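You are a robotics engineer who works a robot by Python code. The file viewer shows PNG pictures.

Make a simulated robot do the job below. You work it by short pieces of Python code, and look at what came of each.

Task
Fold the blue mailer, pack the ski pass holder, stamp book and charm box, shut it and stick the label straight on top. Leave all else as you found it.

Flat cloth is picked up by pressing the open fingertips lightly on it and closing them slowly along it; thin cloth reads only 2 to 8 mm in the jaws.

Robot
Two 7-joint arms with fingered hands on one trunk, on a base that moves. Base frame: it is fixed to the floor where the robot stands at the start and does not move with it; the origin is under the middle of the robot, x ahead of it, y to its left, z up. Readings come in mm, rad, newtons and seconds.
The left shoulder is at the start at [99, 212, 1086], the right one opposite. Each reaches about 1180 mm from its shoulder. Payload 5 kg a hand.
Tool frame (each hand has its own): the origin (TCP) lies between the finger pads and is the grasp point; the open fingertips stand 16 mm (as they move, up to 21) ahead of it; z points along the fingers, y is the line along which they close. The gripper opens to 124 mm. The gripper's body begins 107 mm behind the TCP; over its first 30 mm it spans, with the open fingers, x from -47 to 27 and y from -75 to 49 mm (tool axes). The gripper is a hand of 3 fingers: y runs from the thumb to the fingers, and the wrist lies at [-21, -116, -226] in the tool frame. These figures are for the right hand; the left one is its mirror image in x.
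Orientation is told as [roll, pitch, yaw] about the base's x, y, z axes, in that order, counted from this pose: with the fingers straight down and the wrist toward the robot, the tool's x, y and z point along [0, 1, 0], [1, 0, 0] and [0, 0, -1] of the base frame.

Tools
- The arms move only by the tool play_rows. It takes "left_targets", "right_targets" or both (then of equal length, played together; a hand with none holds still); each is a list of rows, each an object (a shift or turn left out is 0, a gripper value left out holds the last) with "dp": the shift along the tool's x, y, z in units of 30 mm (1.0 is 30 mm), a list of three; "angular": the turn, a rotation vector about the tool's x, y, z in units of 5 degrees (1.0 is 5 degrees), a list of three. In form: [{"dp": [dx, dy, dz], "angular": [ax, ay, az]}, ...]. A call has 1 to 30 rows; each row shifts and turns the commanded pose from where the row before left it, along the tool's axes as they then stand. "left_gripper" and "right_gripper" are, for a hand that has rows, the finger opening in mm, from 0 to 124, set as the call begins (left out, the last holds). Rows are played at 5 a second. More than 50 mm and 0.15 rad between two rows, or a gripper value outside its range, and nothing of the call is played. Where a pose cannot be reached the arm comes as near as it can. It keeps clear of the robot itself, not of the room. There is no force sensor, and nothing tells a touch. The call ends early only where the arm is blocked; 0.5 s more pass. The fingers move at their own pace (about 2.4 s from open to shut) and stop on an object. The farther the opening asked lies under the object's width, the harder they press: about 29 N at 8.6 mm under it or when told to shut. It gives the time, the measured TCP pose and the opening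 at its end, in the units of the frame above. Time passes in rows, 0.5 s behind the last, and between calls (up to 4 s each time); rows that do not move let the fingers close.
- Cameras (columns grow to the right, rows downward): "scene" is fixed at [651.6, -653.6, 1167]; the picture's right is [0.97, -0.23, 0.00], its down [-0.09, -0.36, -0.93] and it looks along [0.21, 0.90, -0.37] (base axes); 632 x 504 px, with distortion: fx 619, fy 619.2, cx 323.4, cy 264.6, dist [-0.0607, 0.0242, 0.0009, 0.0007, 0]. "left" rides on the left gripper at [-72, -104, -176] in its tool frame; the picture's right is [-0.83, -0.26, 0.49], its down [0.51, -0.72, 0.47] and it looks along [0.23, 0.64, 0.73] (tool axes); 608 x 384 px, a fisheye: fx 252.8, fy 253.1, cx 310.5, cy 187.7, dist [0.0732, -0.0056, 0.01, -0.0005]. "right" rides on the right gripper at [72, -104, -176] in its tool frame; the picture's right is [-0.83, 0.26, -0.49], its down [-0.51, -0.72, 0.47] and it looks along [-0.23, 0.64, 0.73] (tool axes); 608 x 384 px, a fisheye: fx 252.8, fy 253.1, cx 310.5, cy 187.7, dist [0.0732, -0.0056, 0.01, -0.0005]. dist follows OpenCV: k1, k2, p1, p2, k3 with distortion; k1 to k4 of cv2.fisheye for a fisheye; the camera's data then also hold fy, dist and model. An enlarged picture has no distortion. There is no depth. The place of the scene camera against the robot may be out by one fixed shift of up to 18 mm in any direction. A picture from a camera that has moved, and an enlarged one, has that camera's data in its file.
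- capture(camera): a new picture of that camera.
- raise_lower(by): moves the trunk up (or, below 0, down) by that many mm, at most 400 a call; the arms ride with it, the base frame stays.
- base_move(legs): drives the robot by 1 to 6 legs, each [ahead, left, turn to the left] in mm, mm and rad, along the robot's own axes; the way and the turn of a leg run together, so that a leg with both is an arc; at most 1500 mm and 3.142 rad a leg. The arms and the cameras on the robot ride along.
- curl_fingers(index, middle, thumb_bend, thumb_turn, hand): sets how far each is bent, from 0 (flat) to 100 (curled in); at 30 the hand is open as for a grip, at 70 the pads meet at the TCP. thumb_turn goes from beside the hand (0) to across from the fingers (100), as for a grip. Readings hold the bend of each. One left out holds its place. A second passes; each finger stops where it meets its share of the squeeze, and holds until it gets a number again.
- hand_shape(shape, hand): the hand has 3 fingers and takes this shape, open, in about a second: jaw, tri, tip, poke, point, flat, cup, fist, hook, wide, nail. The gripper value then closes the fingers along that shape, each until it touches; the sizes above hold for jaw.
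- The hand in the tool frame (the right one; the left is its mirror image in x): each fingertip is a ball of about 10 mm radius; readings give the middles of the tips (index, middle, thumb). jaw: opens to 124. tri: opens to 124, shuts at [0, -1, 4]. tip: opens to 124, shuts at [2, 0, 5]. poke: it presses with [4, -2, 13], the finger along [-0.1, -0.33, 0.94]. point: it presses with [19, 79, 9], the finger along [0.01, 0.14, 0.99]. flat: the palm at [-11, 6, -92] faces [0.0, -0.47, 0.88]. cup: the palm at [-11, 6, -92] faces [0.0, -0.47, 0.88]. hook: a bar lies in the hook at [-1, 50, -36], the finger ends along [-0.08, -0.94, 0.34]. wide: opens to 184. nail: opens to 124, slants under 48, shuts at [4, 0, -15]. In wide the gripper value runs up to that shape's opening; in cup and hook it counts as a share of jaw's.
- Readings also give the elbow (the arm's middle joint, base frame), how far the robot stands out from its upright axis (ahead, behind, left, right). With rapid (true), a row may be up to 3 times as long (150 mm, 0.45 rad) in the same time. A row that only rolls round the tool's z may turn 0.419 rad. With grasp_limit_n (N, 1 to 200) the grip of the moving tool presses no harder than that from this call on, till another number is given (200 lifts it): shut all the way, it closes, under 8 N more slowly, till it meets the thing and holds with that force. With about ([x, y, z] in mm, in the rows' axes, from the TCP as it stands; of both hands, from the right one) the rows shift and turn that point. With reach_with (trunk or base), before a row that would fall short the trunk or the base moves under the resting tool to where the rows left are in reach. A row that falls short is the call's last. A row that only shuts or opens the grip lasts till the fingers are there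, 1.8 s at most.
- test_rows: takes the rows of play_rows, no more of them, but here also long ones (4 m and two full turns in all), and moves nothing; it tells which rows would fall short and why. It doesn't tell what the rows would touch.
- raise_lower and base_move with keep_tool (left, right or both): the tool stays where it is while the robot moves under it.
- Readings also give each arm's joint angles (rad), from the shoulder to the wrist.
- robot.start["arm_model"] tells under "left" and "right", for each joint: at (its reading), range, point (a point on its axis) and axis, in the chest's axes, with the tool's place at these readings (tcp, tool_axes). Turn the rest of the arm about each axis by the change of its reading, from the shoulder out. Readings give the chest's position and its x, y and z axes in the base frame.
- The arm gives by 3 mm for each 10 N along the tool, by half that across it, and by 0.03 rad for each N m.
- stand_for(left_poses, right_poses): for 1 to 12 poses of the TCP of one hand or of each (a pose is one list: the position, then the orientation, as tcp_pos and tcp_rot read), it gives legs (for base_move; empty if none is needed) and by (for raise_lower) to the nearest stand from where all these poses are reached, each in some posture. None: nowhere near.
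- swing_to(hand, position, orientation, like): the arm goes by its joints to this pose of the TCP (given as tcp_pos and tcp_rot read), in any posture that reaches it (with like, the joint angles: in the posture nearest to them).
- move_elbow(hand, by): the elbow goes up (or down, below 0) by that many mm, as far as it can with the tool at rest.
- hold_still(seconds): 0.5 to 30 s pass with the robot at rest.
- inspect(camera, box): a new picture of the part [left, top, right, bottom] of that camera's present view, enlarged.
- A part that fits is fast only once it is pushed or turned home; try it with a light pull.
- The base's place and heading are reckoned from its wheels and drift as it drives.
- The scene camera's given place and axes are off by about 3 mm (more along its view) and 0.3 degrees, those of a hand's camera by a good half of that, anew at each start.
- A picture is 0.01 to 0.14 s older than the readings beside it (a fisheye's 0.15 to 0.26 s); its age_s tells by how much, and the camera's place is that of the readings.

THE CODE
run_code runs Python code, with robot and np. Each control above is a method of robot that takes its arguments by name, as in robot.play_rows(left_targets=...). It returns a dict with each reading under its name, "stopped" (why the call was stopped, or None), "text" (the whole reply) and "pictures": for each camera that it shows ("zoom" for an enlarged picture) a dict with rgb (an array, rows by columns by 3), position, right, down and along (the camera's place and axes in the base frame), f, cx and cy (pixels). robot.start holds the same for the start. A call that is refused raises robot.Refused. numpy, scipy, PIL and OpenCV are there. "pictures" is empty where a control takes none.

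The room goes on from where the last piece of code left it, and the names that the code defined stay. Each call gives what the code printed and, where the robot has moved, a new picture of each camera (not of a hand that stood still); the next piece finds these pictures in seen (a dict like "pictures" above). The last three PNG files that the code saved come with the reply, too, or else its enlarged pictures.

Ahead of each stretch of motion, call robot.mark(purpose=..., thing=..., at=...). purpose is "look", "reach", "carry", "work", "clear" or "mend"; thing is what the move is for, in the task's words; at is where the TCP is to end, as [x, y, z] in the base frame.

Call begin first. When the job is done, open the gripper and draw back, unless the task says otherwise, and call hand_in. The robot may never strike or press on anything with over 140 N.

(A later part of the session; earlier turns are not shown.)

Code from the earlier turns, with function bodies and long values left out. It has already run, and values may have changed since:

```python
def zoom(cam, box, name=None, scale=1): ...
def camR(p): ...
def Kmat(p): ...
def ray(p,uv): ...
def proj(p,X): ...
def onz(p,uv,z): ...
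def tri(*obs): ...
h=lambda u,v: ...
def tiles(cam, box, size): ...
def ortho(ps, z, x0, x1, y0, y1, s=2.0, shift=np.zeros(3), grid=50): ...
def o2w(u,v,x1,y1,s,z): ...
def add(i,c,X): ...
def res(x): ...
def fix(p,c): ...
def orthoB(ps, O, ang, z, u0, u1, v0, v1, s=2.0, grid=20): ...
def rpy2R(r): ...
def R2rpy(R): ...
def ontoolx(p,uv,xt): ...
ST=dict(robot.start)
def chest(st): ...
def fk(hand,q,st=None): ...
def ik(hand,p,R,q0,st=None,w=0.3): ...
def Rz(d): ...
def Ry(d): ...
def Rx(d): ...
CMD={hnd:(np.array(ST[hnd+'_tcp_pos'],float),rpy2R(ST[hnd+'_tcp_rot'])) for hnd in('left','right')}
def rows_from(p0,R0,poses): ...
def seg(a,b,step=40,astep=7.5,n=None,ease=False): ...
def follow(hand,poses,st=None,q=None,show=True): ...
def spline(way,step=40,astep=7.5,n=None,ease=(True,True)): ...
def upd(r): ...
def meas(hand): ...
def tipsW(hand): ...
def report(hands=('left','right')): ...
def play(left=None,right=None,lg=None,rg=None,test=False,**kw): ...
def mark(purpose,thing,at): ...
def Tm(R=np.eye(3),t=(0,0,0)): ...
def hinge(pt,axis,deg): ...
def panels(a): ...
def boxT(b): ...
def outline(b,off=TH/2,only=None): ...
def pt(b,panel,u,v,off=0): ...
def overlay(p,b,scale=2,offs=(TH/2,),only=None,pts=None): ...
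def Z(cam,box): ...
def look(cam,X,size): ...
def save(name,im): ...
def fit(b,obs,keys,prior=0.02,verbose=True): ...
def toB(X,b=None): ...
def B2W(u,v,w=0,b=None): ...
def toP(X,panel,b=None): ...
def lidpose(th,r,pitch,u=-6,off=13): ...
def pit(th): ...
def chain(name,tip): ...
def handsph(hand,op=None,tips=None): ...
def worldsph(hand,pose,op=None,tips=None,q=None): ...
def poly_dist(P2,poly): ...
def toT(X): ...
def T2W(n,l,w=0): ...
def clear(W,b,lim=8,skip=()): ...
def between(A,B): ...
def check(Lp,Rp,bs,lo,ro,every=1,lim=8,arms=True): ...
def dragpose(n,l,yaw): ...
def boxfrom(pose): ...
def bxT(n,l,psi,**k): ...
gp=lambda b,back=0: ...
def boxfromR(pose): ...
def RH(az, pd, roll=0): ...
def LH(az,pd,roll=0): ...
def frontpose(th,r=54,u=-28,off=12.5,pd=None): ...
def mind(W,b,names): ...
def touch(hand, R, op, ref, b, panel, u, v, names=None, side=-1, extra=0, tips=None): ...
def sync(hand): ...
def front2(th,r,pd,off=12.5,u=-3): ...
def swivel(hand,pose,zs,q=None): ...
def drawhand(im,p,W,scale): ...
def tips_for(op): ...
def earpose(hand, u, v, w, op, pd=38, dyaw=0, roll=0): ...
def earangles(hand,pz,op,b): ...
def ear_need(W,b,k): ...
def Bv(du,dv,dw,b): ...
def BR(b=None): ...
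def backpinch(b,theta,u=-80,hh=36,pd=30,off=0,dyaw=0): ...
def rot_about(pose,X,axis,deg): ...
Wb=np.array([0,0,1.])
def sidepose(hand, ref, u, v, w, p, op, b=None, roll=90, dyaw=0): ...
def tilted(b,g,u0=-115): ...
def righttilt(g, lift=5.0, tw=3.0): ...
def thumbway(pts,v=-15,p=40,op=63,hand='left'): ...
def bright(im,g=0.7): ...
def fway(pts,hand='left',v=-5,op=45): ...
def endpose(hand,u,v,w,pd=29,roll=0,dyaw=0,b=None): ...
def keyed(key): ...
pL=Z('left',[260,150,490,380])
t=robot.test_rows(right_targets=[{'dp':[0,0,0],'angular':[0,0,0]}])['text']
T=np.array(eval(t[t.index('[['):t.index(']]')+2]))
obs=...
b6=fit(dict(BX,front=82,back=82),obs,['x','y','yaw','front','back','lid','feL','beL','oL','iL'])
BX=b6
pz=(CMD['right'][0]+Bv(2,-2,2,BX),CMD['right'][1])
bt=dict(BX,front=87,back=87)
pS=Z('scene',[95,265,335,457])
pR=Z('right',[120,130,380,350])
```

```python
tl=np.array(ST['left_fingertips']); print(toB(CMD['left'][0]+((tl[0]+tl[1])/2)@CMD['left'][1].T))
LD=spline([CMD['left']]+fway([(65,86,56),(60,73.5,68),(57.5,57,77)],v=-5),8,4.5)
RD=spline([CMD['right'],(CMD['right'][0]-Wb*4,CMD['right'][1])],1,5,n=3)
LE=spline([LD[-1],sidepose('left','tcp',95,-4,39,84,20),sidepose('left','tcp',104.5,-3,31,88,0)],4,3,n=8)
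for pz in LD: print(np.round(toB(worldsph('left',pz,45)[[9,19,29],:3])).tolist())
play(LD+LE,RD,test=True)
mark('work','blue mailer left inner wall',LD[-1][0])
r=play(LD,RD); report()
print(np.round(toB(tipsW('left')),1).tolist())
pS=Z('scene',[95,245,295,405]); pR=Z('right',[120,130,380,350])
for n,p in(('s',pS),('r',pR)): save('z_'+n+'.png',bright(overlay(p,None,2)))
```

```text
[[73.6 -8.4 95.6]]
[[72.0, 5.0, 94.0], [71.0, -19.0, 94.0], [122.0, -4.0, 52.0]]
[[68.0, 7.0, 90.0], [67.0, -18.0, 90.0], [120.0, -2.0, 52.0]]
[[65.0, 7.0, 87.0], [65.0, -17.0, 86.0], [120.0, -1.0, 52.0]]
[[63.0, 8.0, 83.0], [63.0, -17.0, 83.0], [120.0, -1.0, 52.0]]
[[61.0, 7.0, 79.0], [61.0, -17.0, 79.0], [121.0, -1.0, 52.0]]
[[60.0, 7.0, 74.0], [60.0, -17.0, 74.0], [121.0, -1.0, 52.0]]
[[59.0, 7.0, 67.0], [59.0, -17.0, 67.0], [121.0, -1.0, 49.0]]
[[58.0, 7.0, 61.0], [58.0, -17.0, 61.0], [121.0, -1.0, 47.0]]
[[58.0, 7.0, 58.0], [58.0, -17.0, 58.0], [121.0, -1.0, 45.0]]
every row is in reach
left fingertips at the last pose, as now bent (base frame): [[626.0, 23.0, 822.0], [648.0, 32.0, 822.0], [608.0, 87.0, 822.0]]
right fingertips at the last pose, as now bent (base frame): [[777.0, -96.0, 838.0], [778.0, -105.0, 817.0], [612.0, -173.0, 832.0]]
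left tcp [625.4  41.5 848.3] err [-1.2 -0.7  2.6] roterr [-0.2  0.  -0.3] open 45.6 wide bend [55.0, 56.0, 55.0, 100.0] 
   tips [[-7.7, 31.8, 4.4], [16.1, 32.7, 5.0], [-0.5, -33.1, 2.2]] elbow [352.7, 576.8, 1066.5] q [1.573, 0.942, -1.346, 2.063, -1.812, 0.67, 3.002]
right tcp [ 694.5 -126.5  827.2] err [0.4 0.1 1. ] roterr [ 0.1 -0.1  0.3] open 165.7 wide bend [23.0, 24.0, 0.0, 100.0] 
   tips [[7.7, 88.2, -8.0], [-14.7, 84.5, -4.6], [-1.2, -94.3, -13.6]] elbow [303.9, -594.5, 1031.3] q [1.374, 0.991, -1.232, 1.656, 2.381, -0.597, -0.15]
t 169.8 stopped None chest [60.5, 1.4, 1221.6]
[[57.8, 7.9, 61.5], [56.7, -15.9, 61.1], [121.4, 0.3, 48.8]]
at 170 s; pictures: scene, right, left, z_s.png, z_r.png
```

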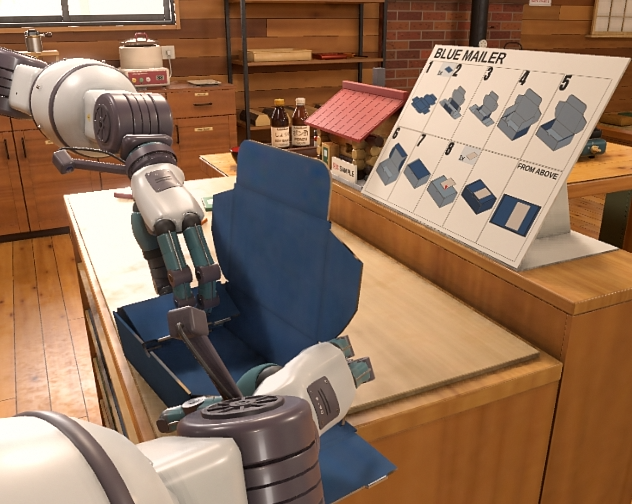

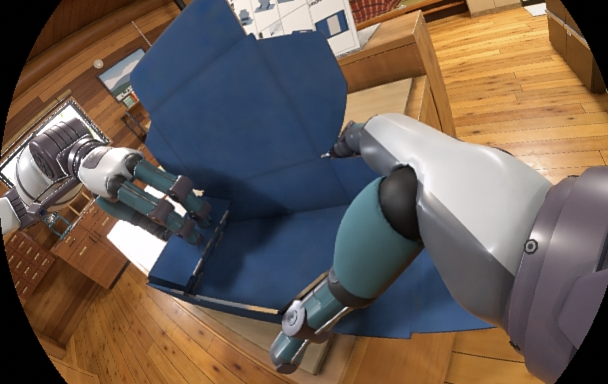

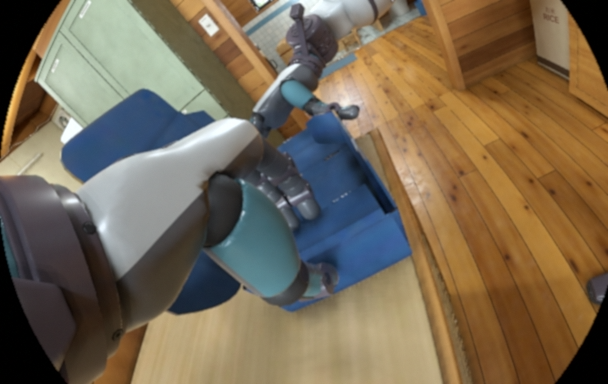

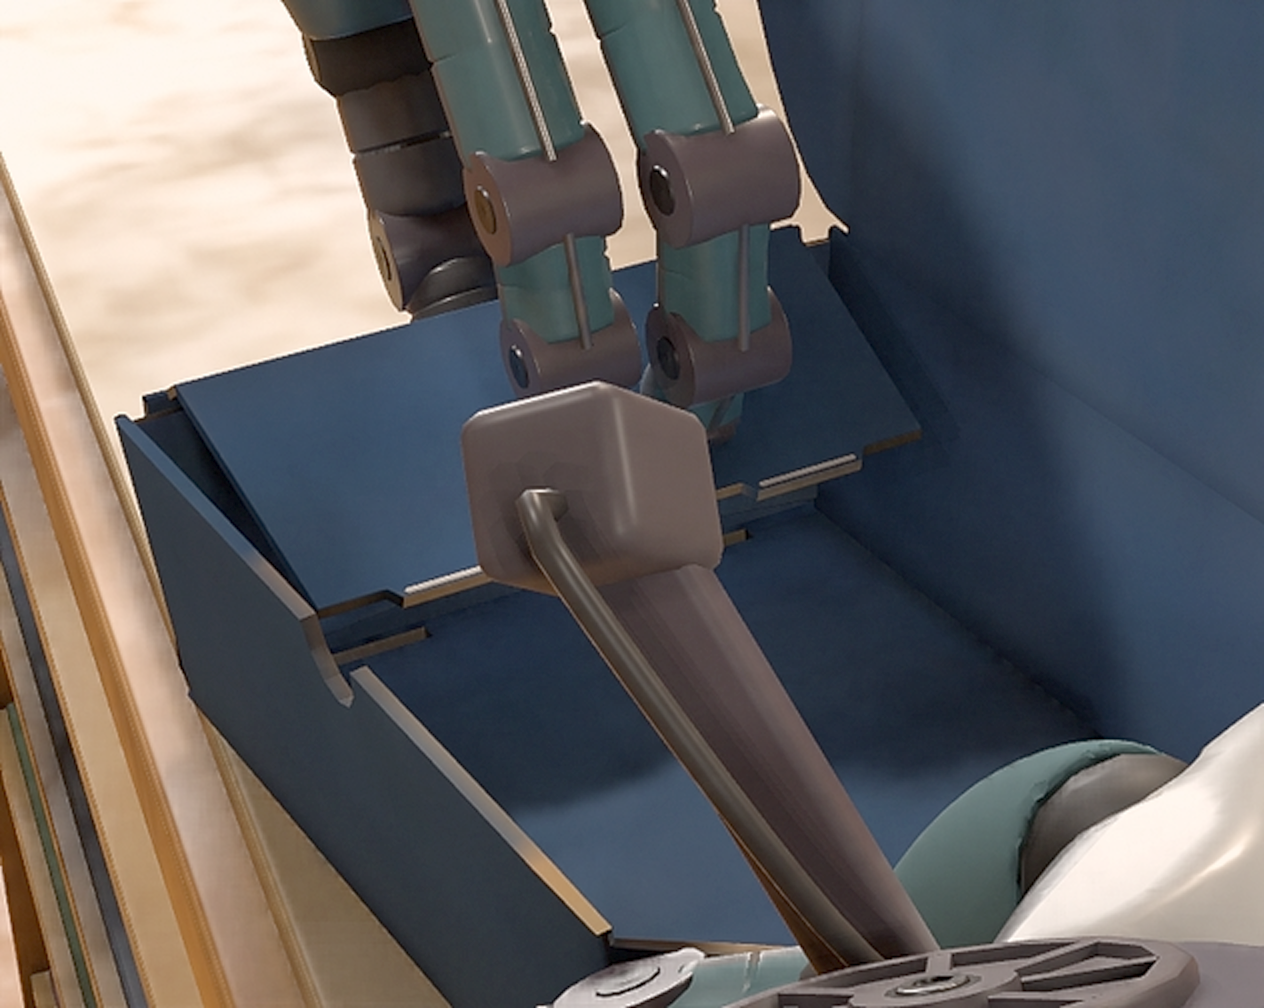

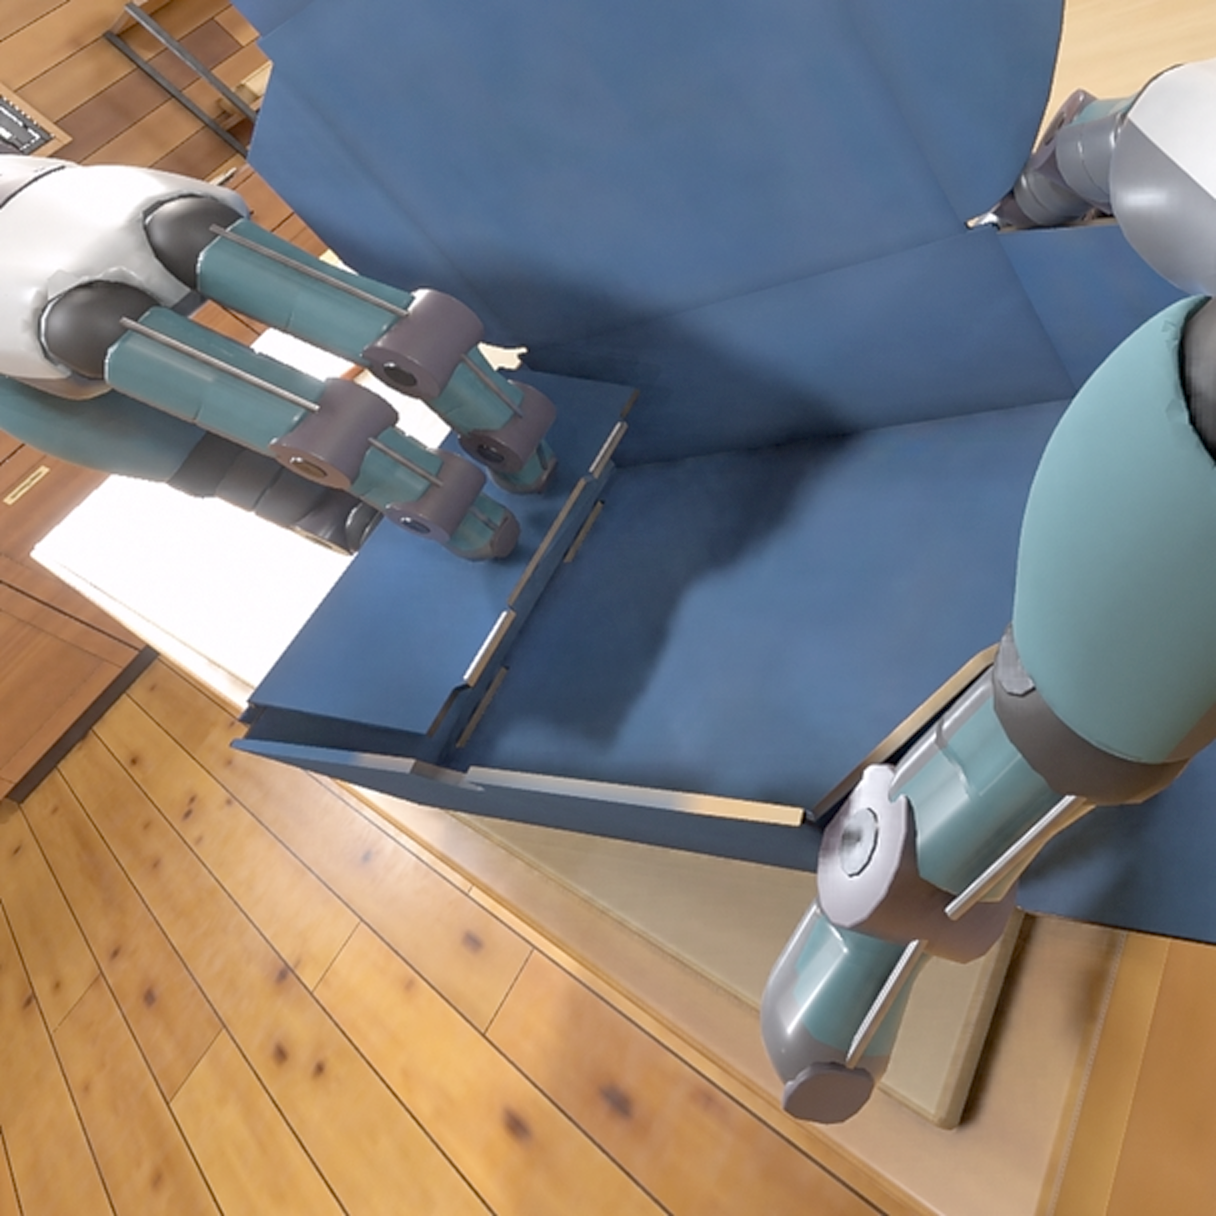

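```python
LE=spline([CMD['left'],sidepose('left','tcp',93,-4,40,83,20),sidepose('left','tcp',104,-3,31,87,0)],4,3,n=8)
play(LE,test=True)
mark('work','blue mailer left inner wall',LE[-1][0])
r=play(LE,lg=0); upd(robot.hold_still(seconds=0.5)); report()
print(np.round(toB(tipsW('left')),1).tolist())
pS=Z('scene',[95,245,295,405]); pR=Z('right',[120,150,330,330]); pL=Z('left',[260,130,460,330])
for n,p in(('s',pS),('r',pR),('l',pL)): save('z_'+n+'.png',bright(overlay(p,None,2)))
```

```text
every row is in reach
left fingertips at the last pose, as now bent (base frame): [[626.0, 22.0, 823.0], [648.0, 32.0, 823.0], [607.0, 85.0, 821.0]]
left tcp [621.6  57.1 825. ] err [ 0.9  1.8 -1.7] roterr [-0.  -0.1  0.1] open 19.2 wide bend [70.0, 67.0, 64.0, 100.0] 
   tips [[-7.9, 13.3, 2.5], [16.2, 16.9, 3.6], [-0.8, -15.5, 2.1]] elbow [351.2, 550.9, 1007.0] q [1.396, 0.853, -1.11, 2.047, -1.911, 0.993, 3.011]
right tcp [ 696.1 -128.   827.7] err [ 2.  -1.4  1.5] roterr [-0.  -0.   0.3] open 165.7 wide bend [23.0, 24.0, 0.0, 100.0] 
   tips [[7.7, 88.2, -8.0], [-14.7, 84.5, -4.6], [-1.3, -94.0, -13.3]] elbow [309.6, -594.3, 1032.6] q [1.379, 0.993, -1.232, 1.658, 2.379, -0.599, -0.147]
t 172.8 stopped None chest [60.5, 0.3, 1218.9]
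[[92.2, 5.4, 33.4], [88.5, -18.7, 32.5], [120.9, -1.7, 32.3]]
at 173 s; pictures: scene, left, z_s.png, z_r.png, z_l.png
```

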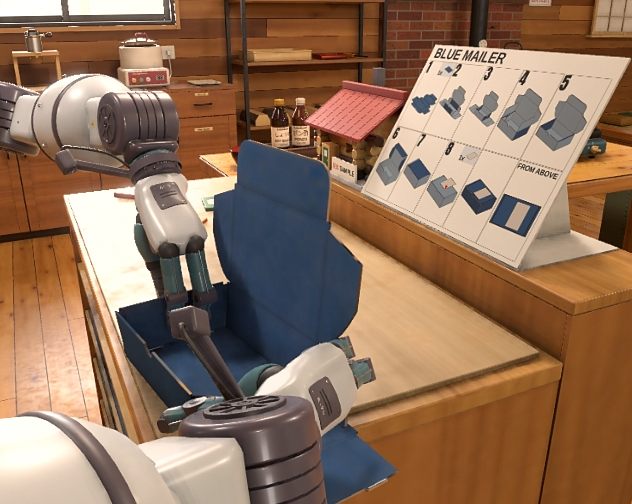

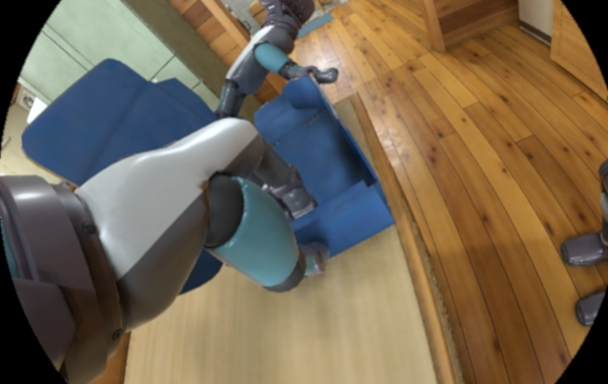

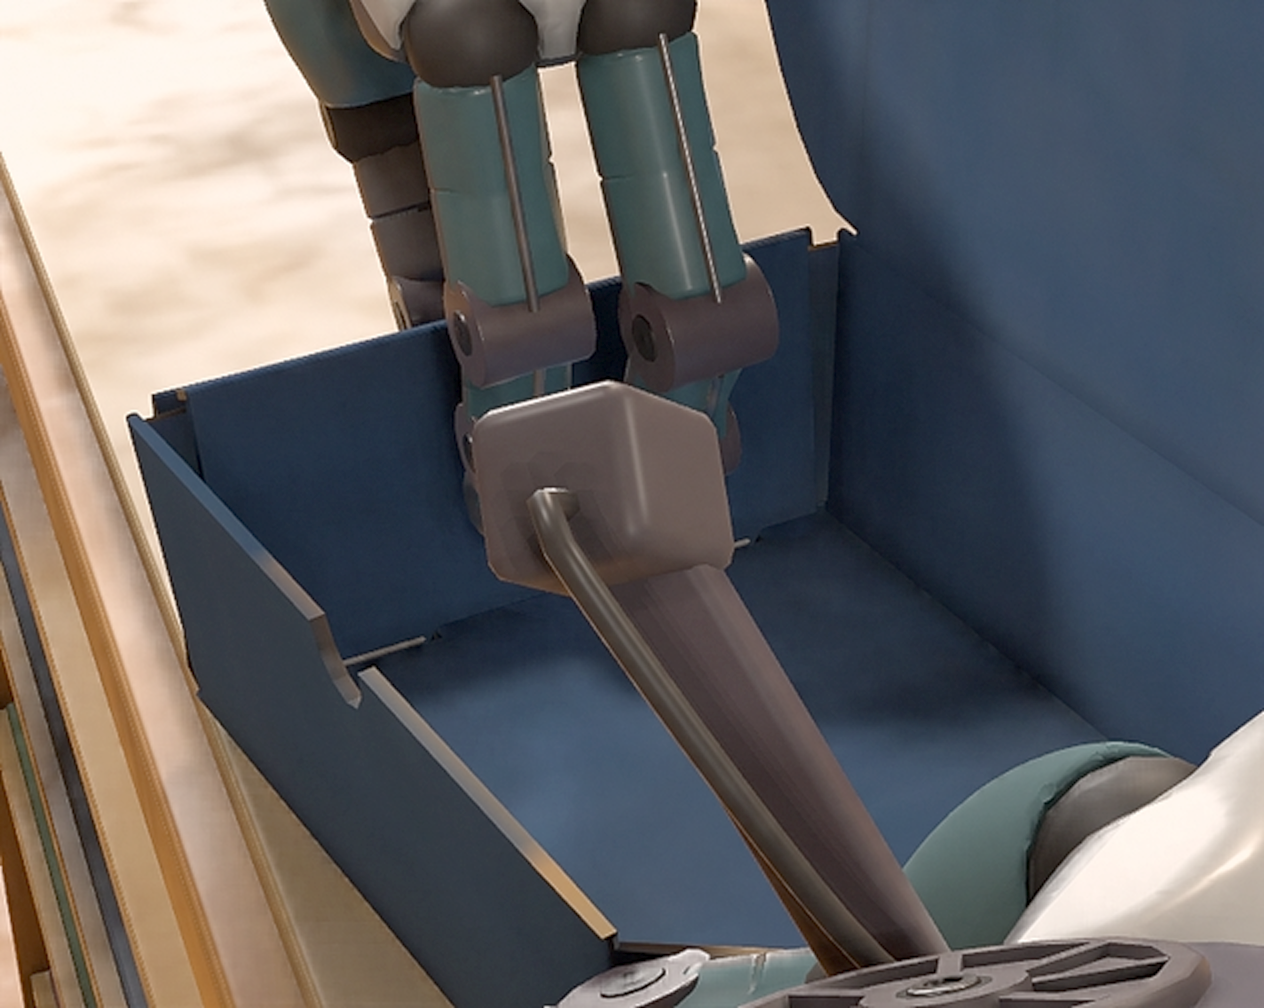

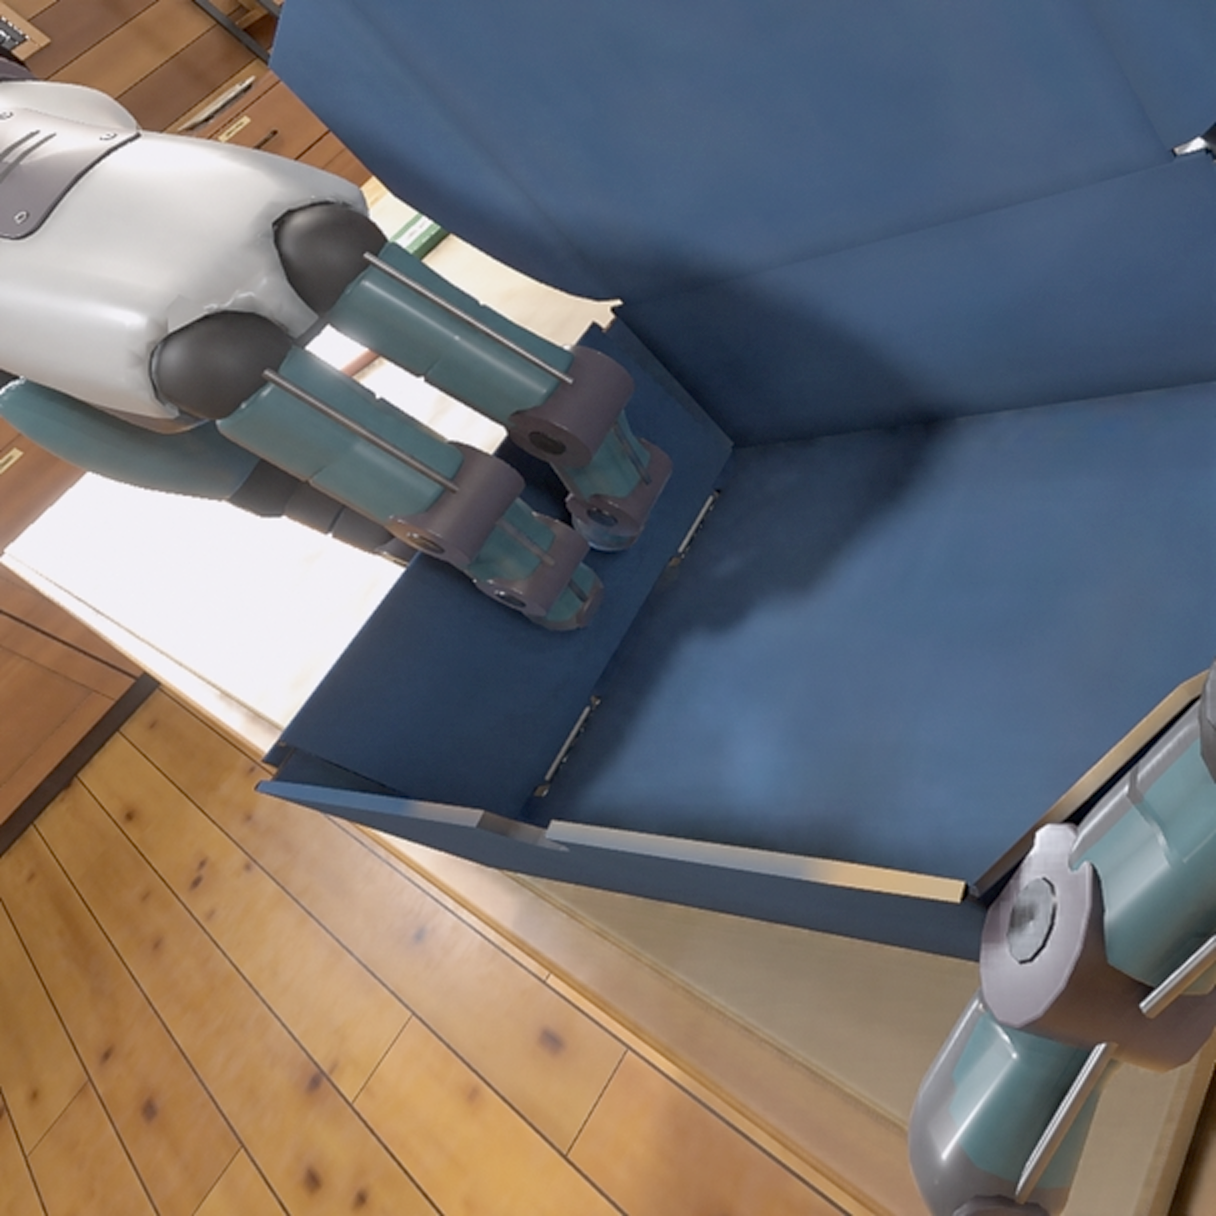

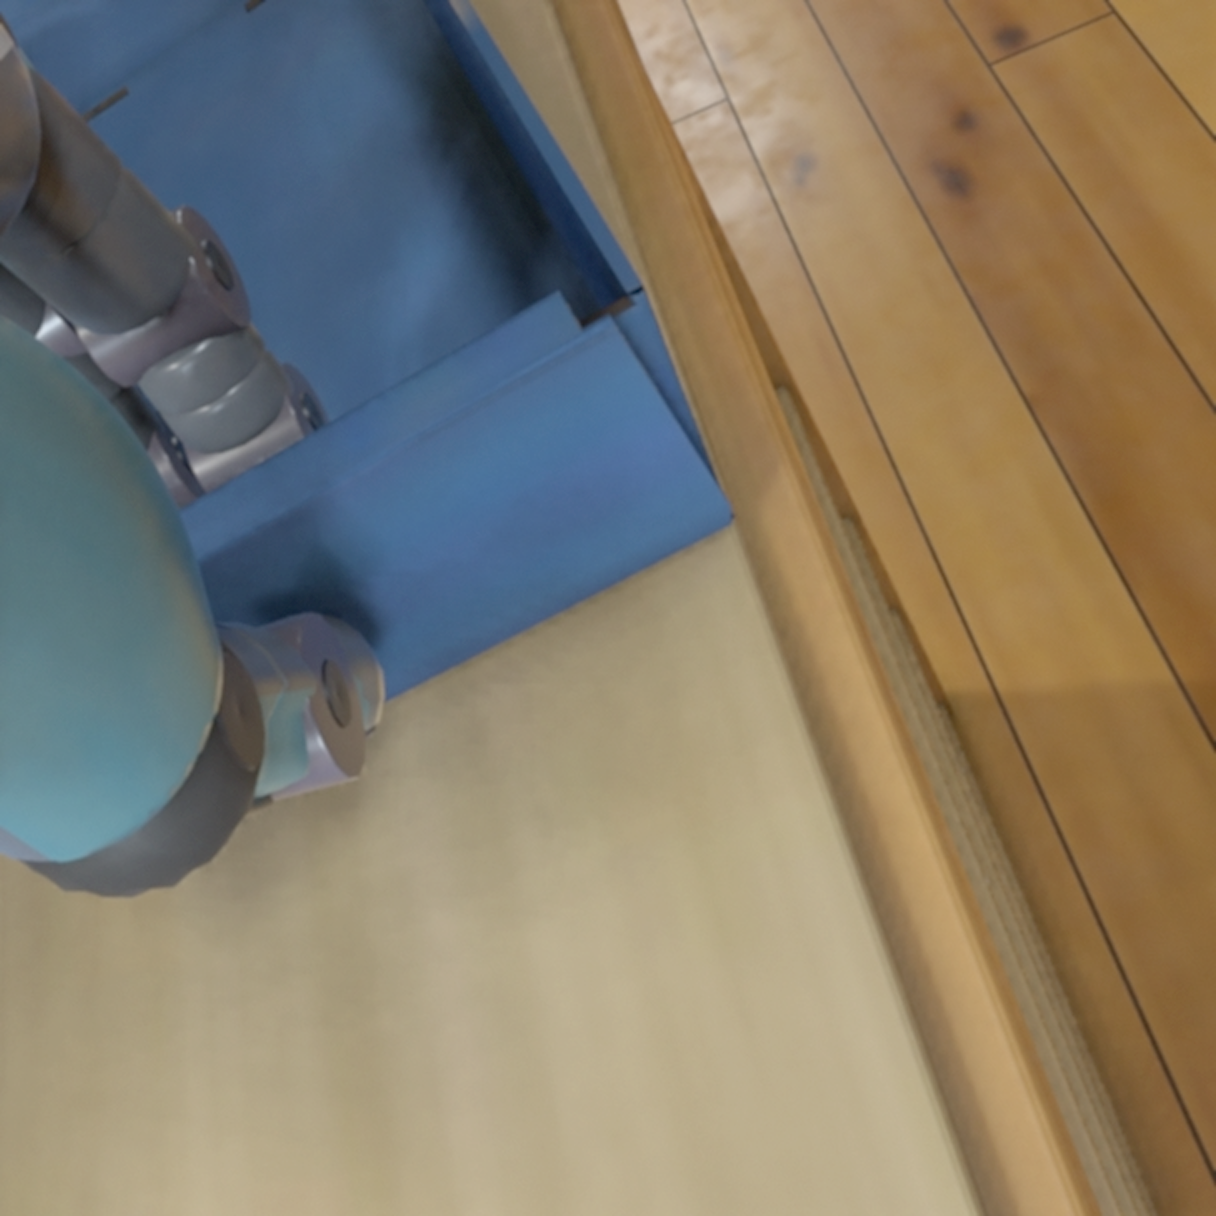

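```python
pS=look('scene',B2W(101,25,3),56); pR=look('right',B2W(101,0,10),80); pS2=look('scene',B2W(104,60,60),50)
for n,p in(('s',pS),('r',pR),('s2',pS2)): save('z_'+n+'.png',bright(overlay(p,None,2),0.55))
```

```text
at 173 s; pictures: z_s.png, z_r.png, z_s2.png
```

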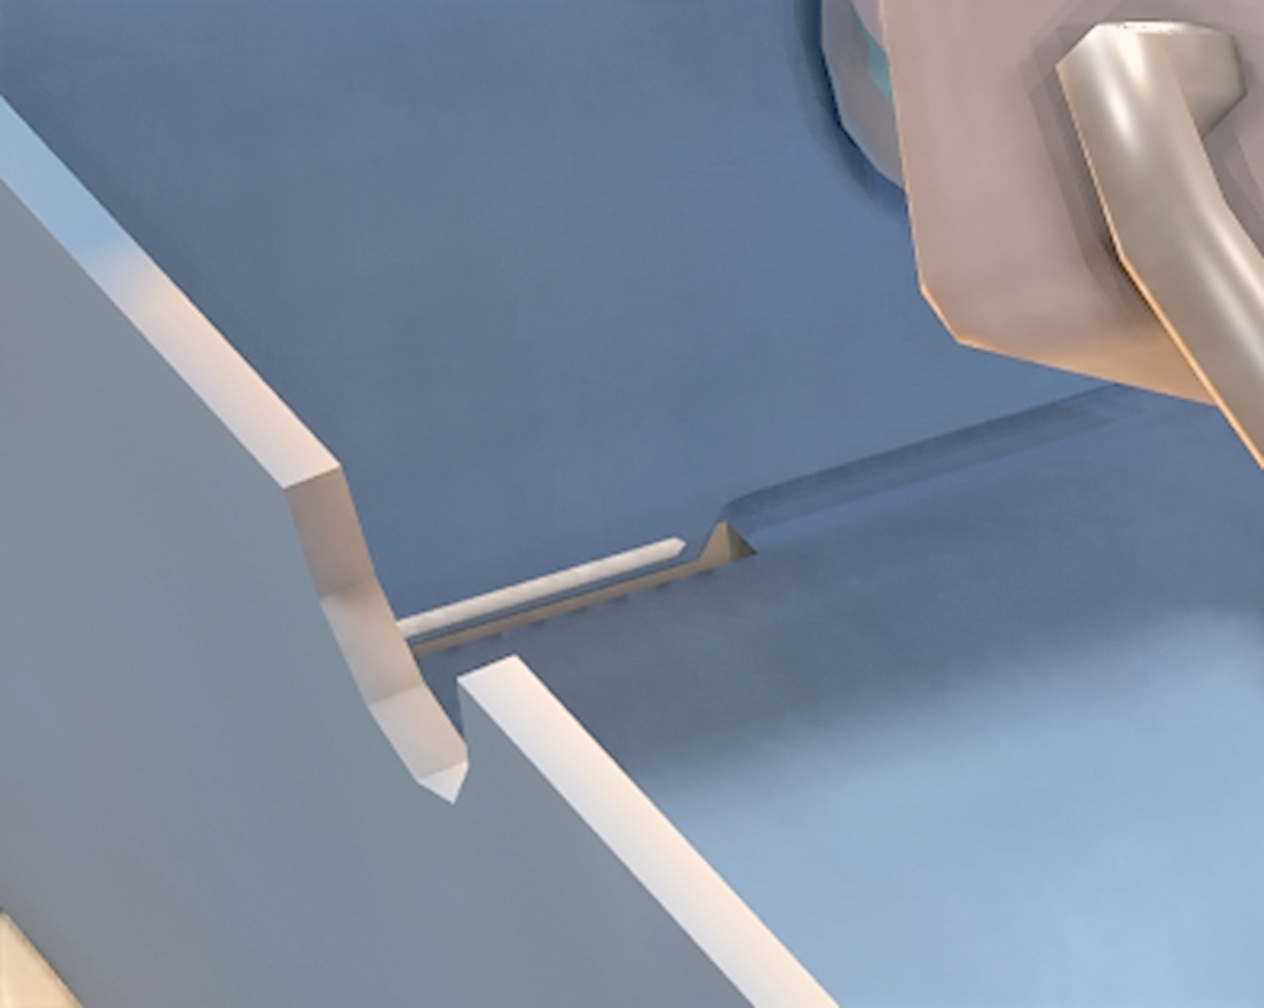

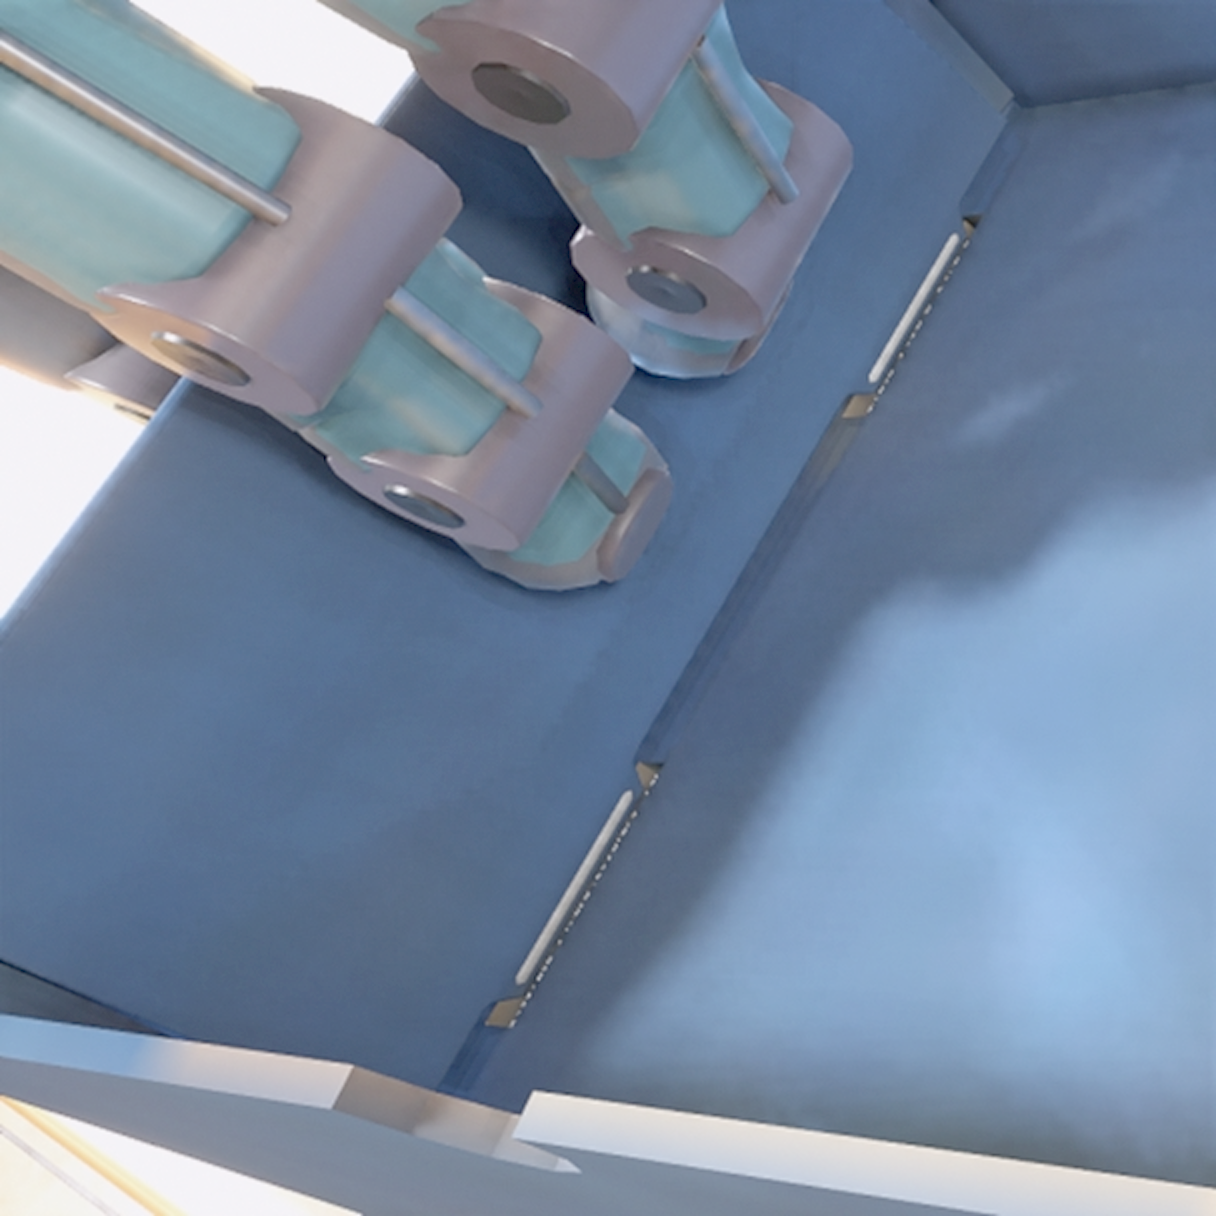

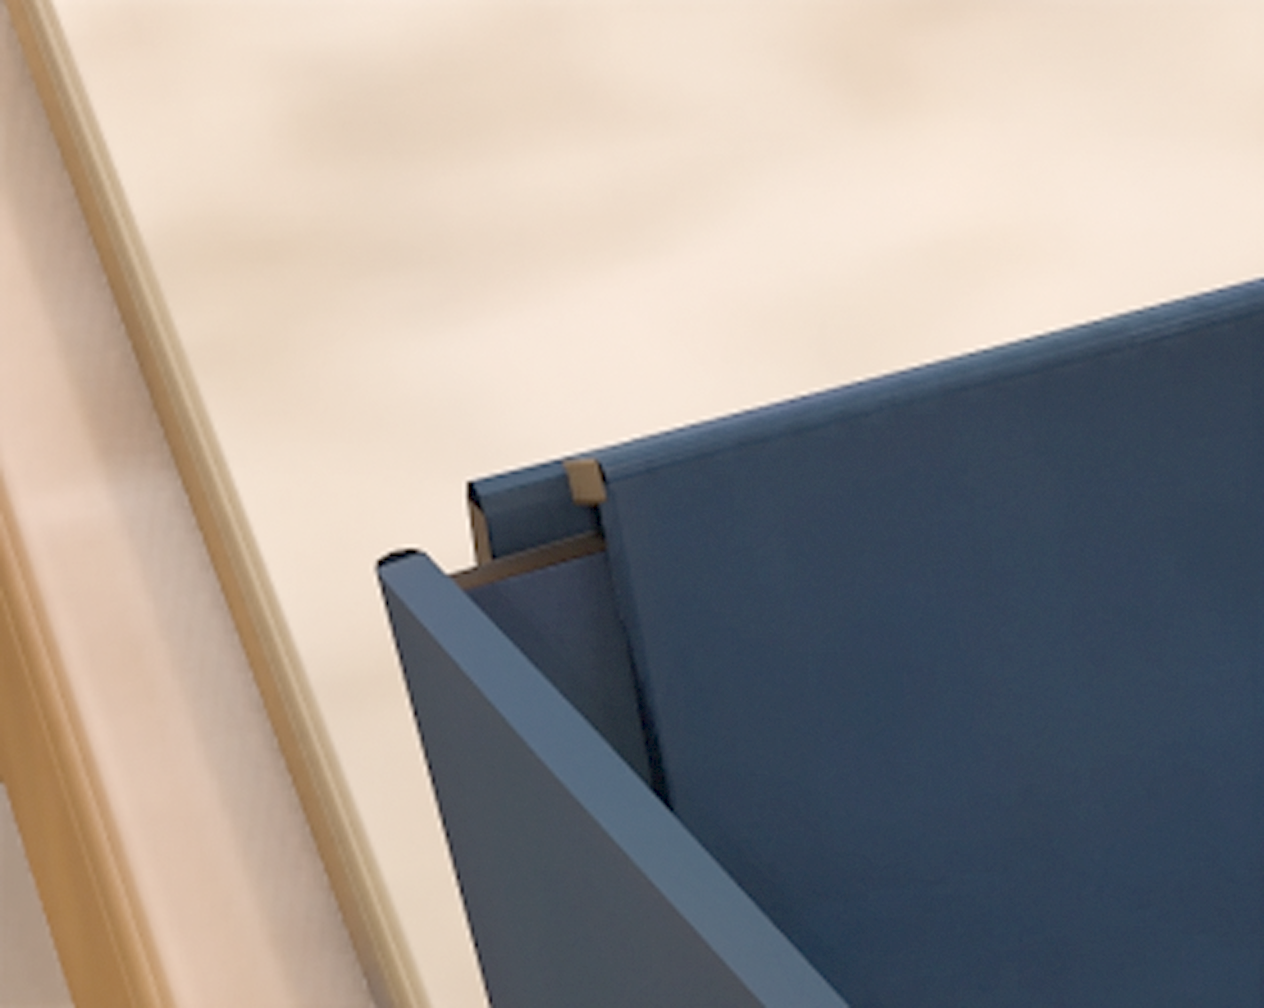

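```python
pl=(CMD['left'][0]-Wb*6,CMD['left'][1]); pr=(CMD['right'][0]+Bv(7,0,-1,BX),CMD['right'][1])
mark('work','blue mailer left tabs',pl[0])
r=play(spline([CMD['left'],pl],1,5,n=5),spline([CMD['right'],pr],1,5,n=4)); upd(robot.hold_still(seconds=0.5)); report()
print(np.round(toB(tipsW('left')),1).tolist(),np.round(toB(tipsW('right')),1).tolist())
pS=look('scene',B2W(101,40,30),90); pR=look('right',B2W(101,0,10),80)
for n,p in(('s',pS),('r',pR)): save('z_'+n+'.png',bright(overlay(p,None,2),0.55))
```

```text
left tcp [621.3  57.4 824.7] err [0.6 2.1 4. ] roterr [-0.1 -0.3  0.1] open 10.1 wide bend [70.0, 70.0, 67.0, 100.0] 
   tips [[-10.5, 10.3, 3.9], [14.7, 10.4, 1.1], [-1.1, -13.2, 2.5]] elbow [348.6, 550.1, 1005.9] q [1.393, 0.855, -1.107, 2.047, -1.913, 0.99, 3.009]
right tcp [ 694.1 -124.   826.7] err [ 2.7 -3.9  1.5] roterr [0.1 0.2 0.6] open 165.7 wide bend [23.0, 24.0, 0.0, 100.0] 
   tips [[7.7, 88.2, -8.0], [-14.7, 84.5, -4.6], [-0.3, -95.2, -12.9]] elbow [306.9, -592.6, 1029.6] q [1.381, 0.988, -1.236, 1.656, 2.374, -0.6, -0.138]
t 175.3 stopped None chest [59.7, -0.2, 1219.6]
[[95.4, 8.1, 31.5], [95.6, -17.1, 34.5], [119.0, -1.2, 31.7]] [[-92.7, -88.0, 47.2], [-100.5, -84.2, 26.0], [-101.0, 95.4, 43.1]]
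at 175 s; pictures: scene, right, left, z_s.png, z_r.png
```

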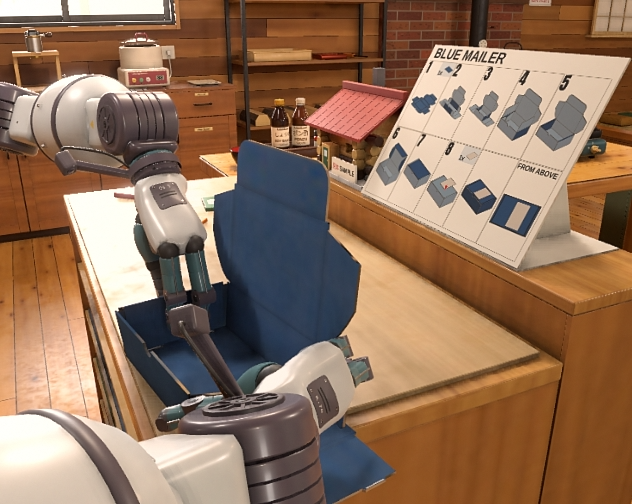

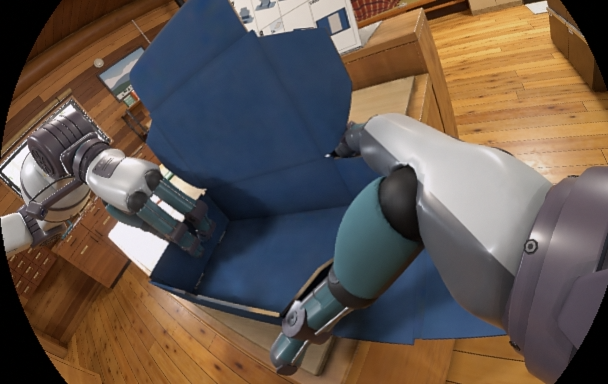

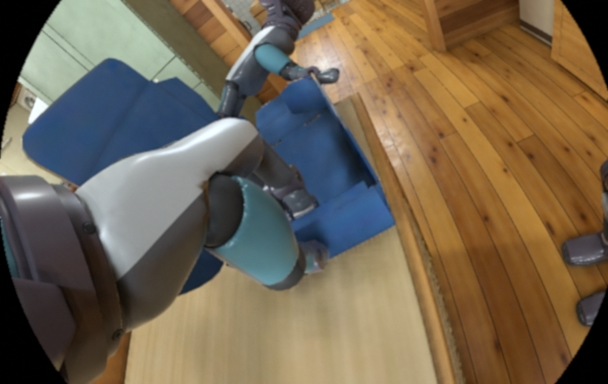

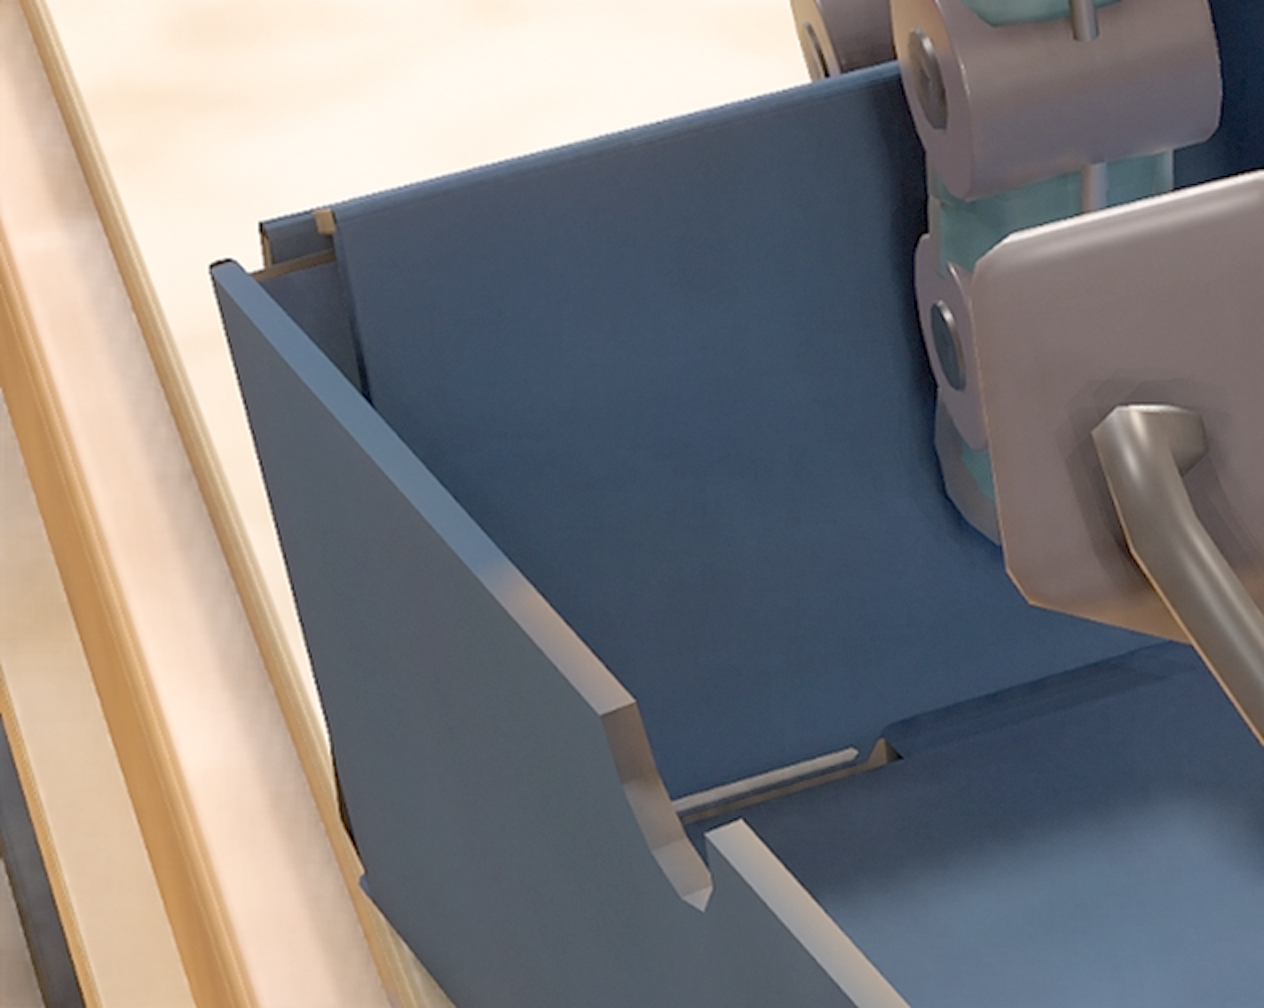

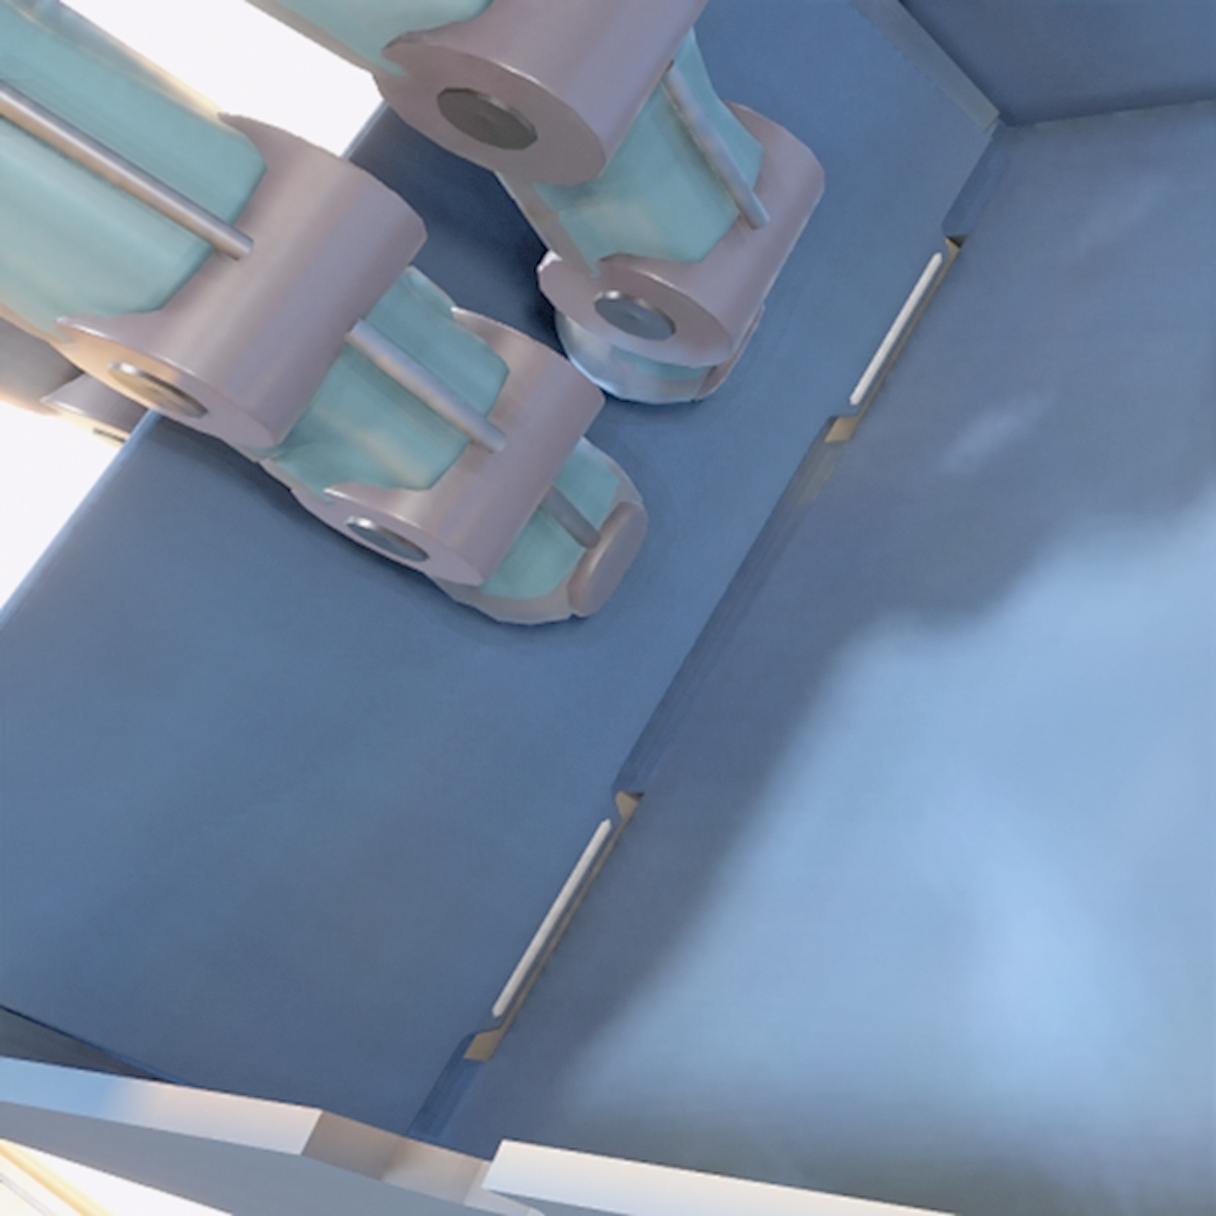

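```python
r=play([CMD['left']]*5,None,grasp_limit_n=12); upd(robot.hold_still(seconds=0.5)); report()
print(np.round(toB(tipsW('left')),1).tolist(),np.round(toB(tipsW('right')),1).tolist())
pS=look('scene',B2W(101,40,30),90); pR=Z('right',[120,130,380,350])
for n,p in(('s',pS),('r',pR)): save('z_'+n+'.png',bright(overlay(p,None,2),0.55))
```

```text
left tcp [621.   57.1 824.8] err [0.3 1.8 4.1] roterr [-0.2 -0.3 -0.1] open 10.2 wide bend [70.0, 70.0, 67.0, 100.0] 
   tips [[-9.3, 10.7, 4.1], [15.5, 11.3, 2.0], [-1.0, -14.2, 2.8]] elbow [348.6, 553.4, 1006.1] q [1.393, 0.855, -1.107, 2.046, -1.911, 0.99, 3.005]
right tcp [ 694.1 -123.8  826.9] err [ 2.7 -3.7  1.7] roterr [0.1 0.2 0.6] open 165.7 wide bend [23.0, 24.0, 0.0, 100.0] 
   tips [[7.7, 88.2, -8.0], [-14.7, 84.5, -4.6], [-0.3, -95.2, -12.9]] elbow [306.9, -592.6, 1029.6] q [1.382, 0.988, -1.236, 1.656, 2.374, -0.6, -0.138]
t 177.0 stopped None chest [59.7, -0.2, 1219.6]
[[94.9, 7.4, 31.5], [94.4, -17.4, 33.7], [119.8, -1.0, 31.4]] [[-92.5, -88.0, 47.4], [-100.3, -84.3, 26.2], [-100.8, 95.4, 43.3]]
at 177 s; pictures: scene, z_s.png, z_r.png
```

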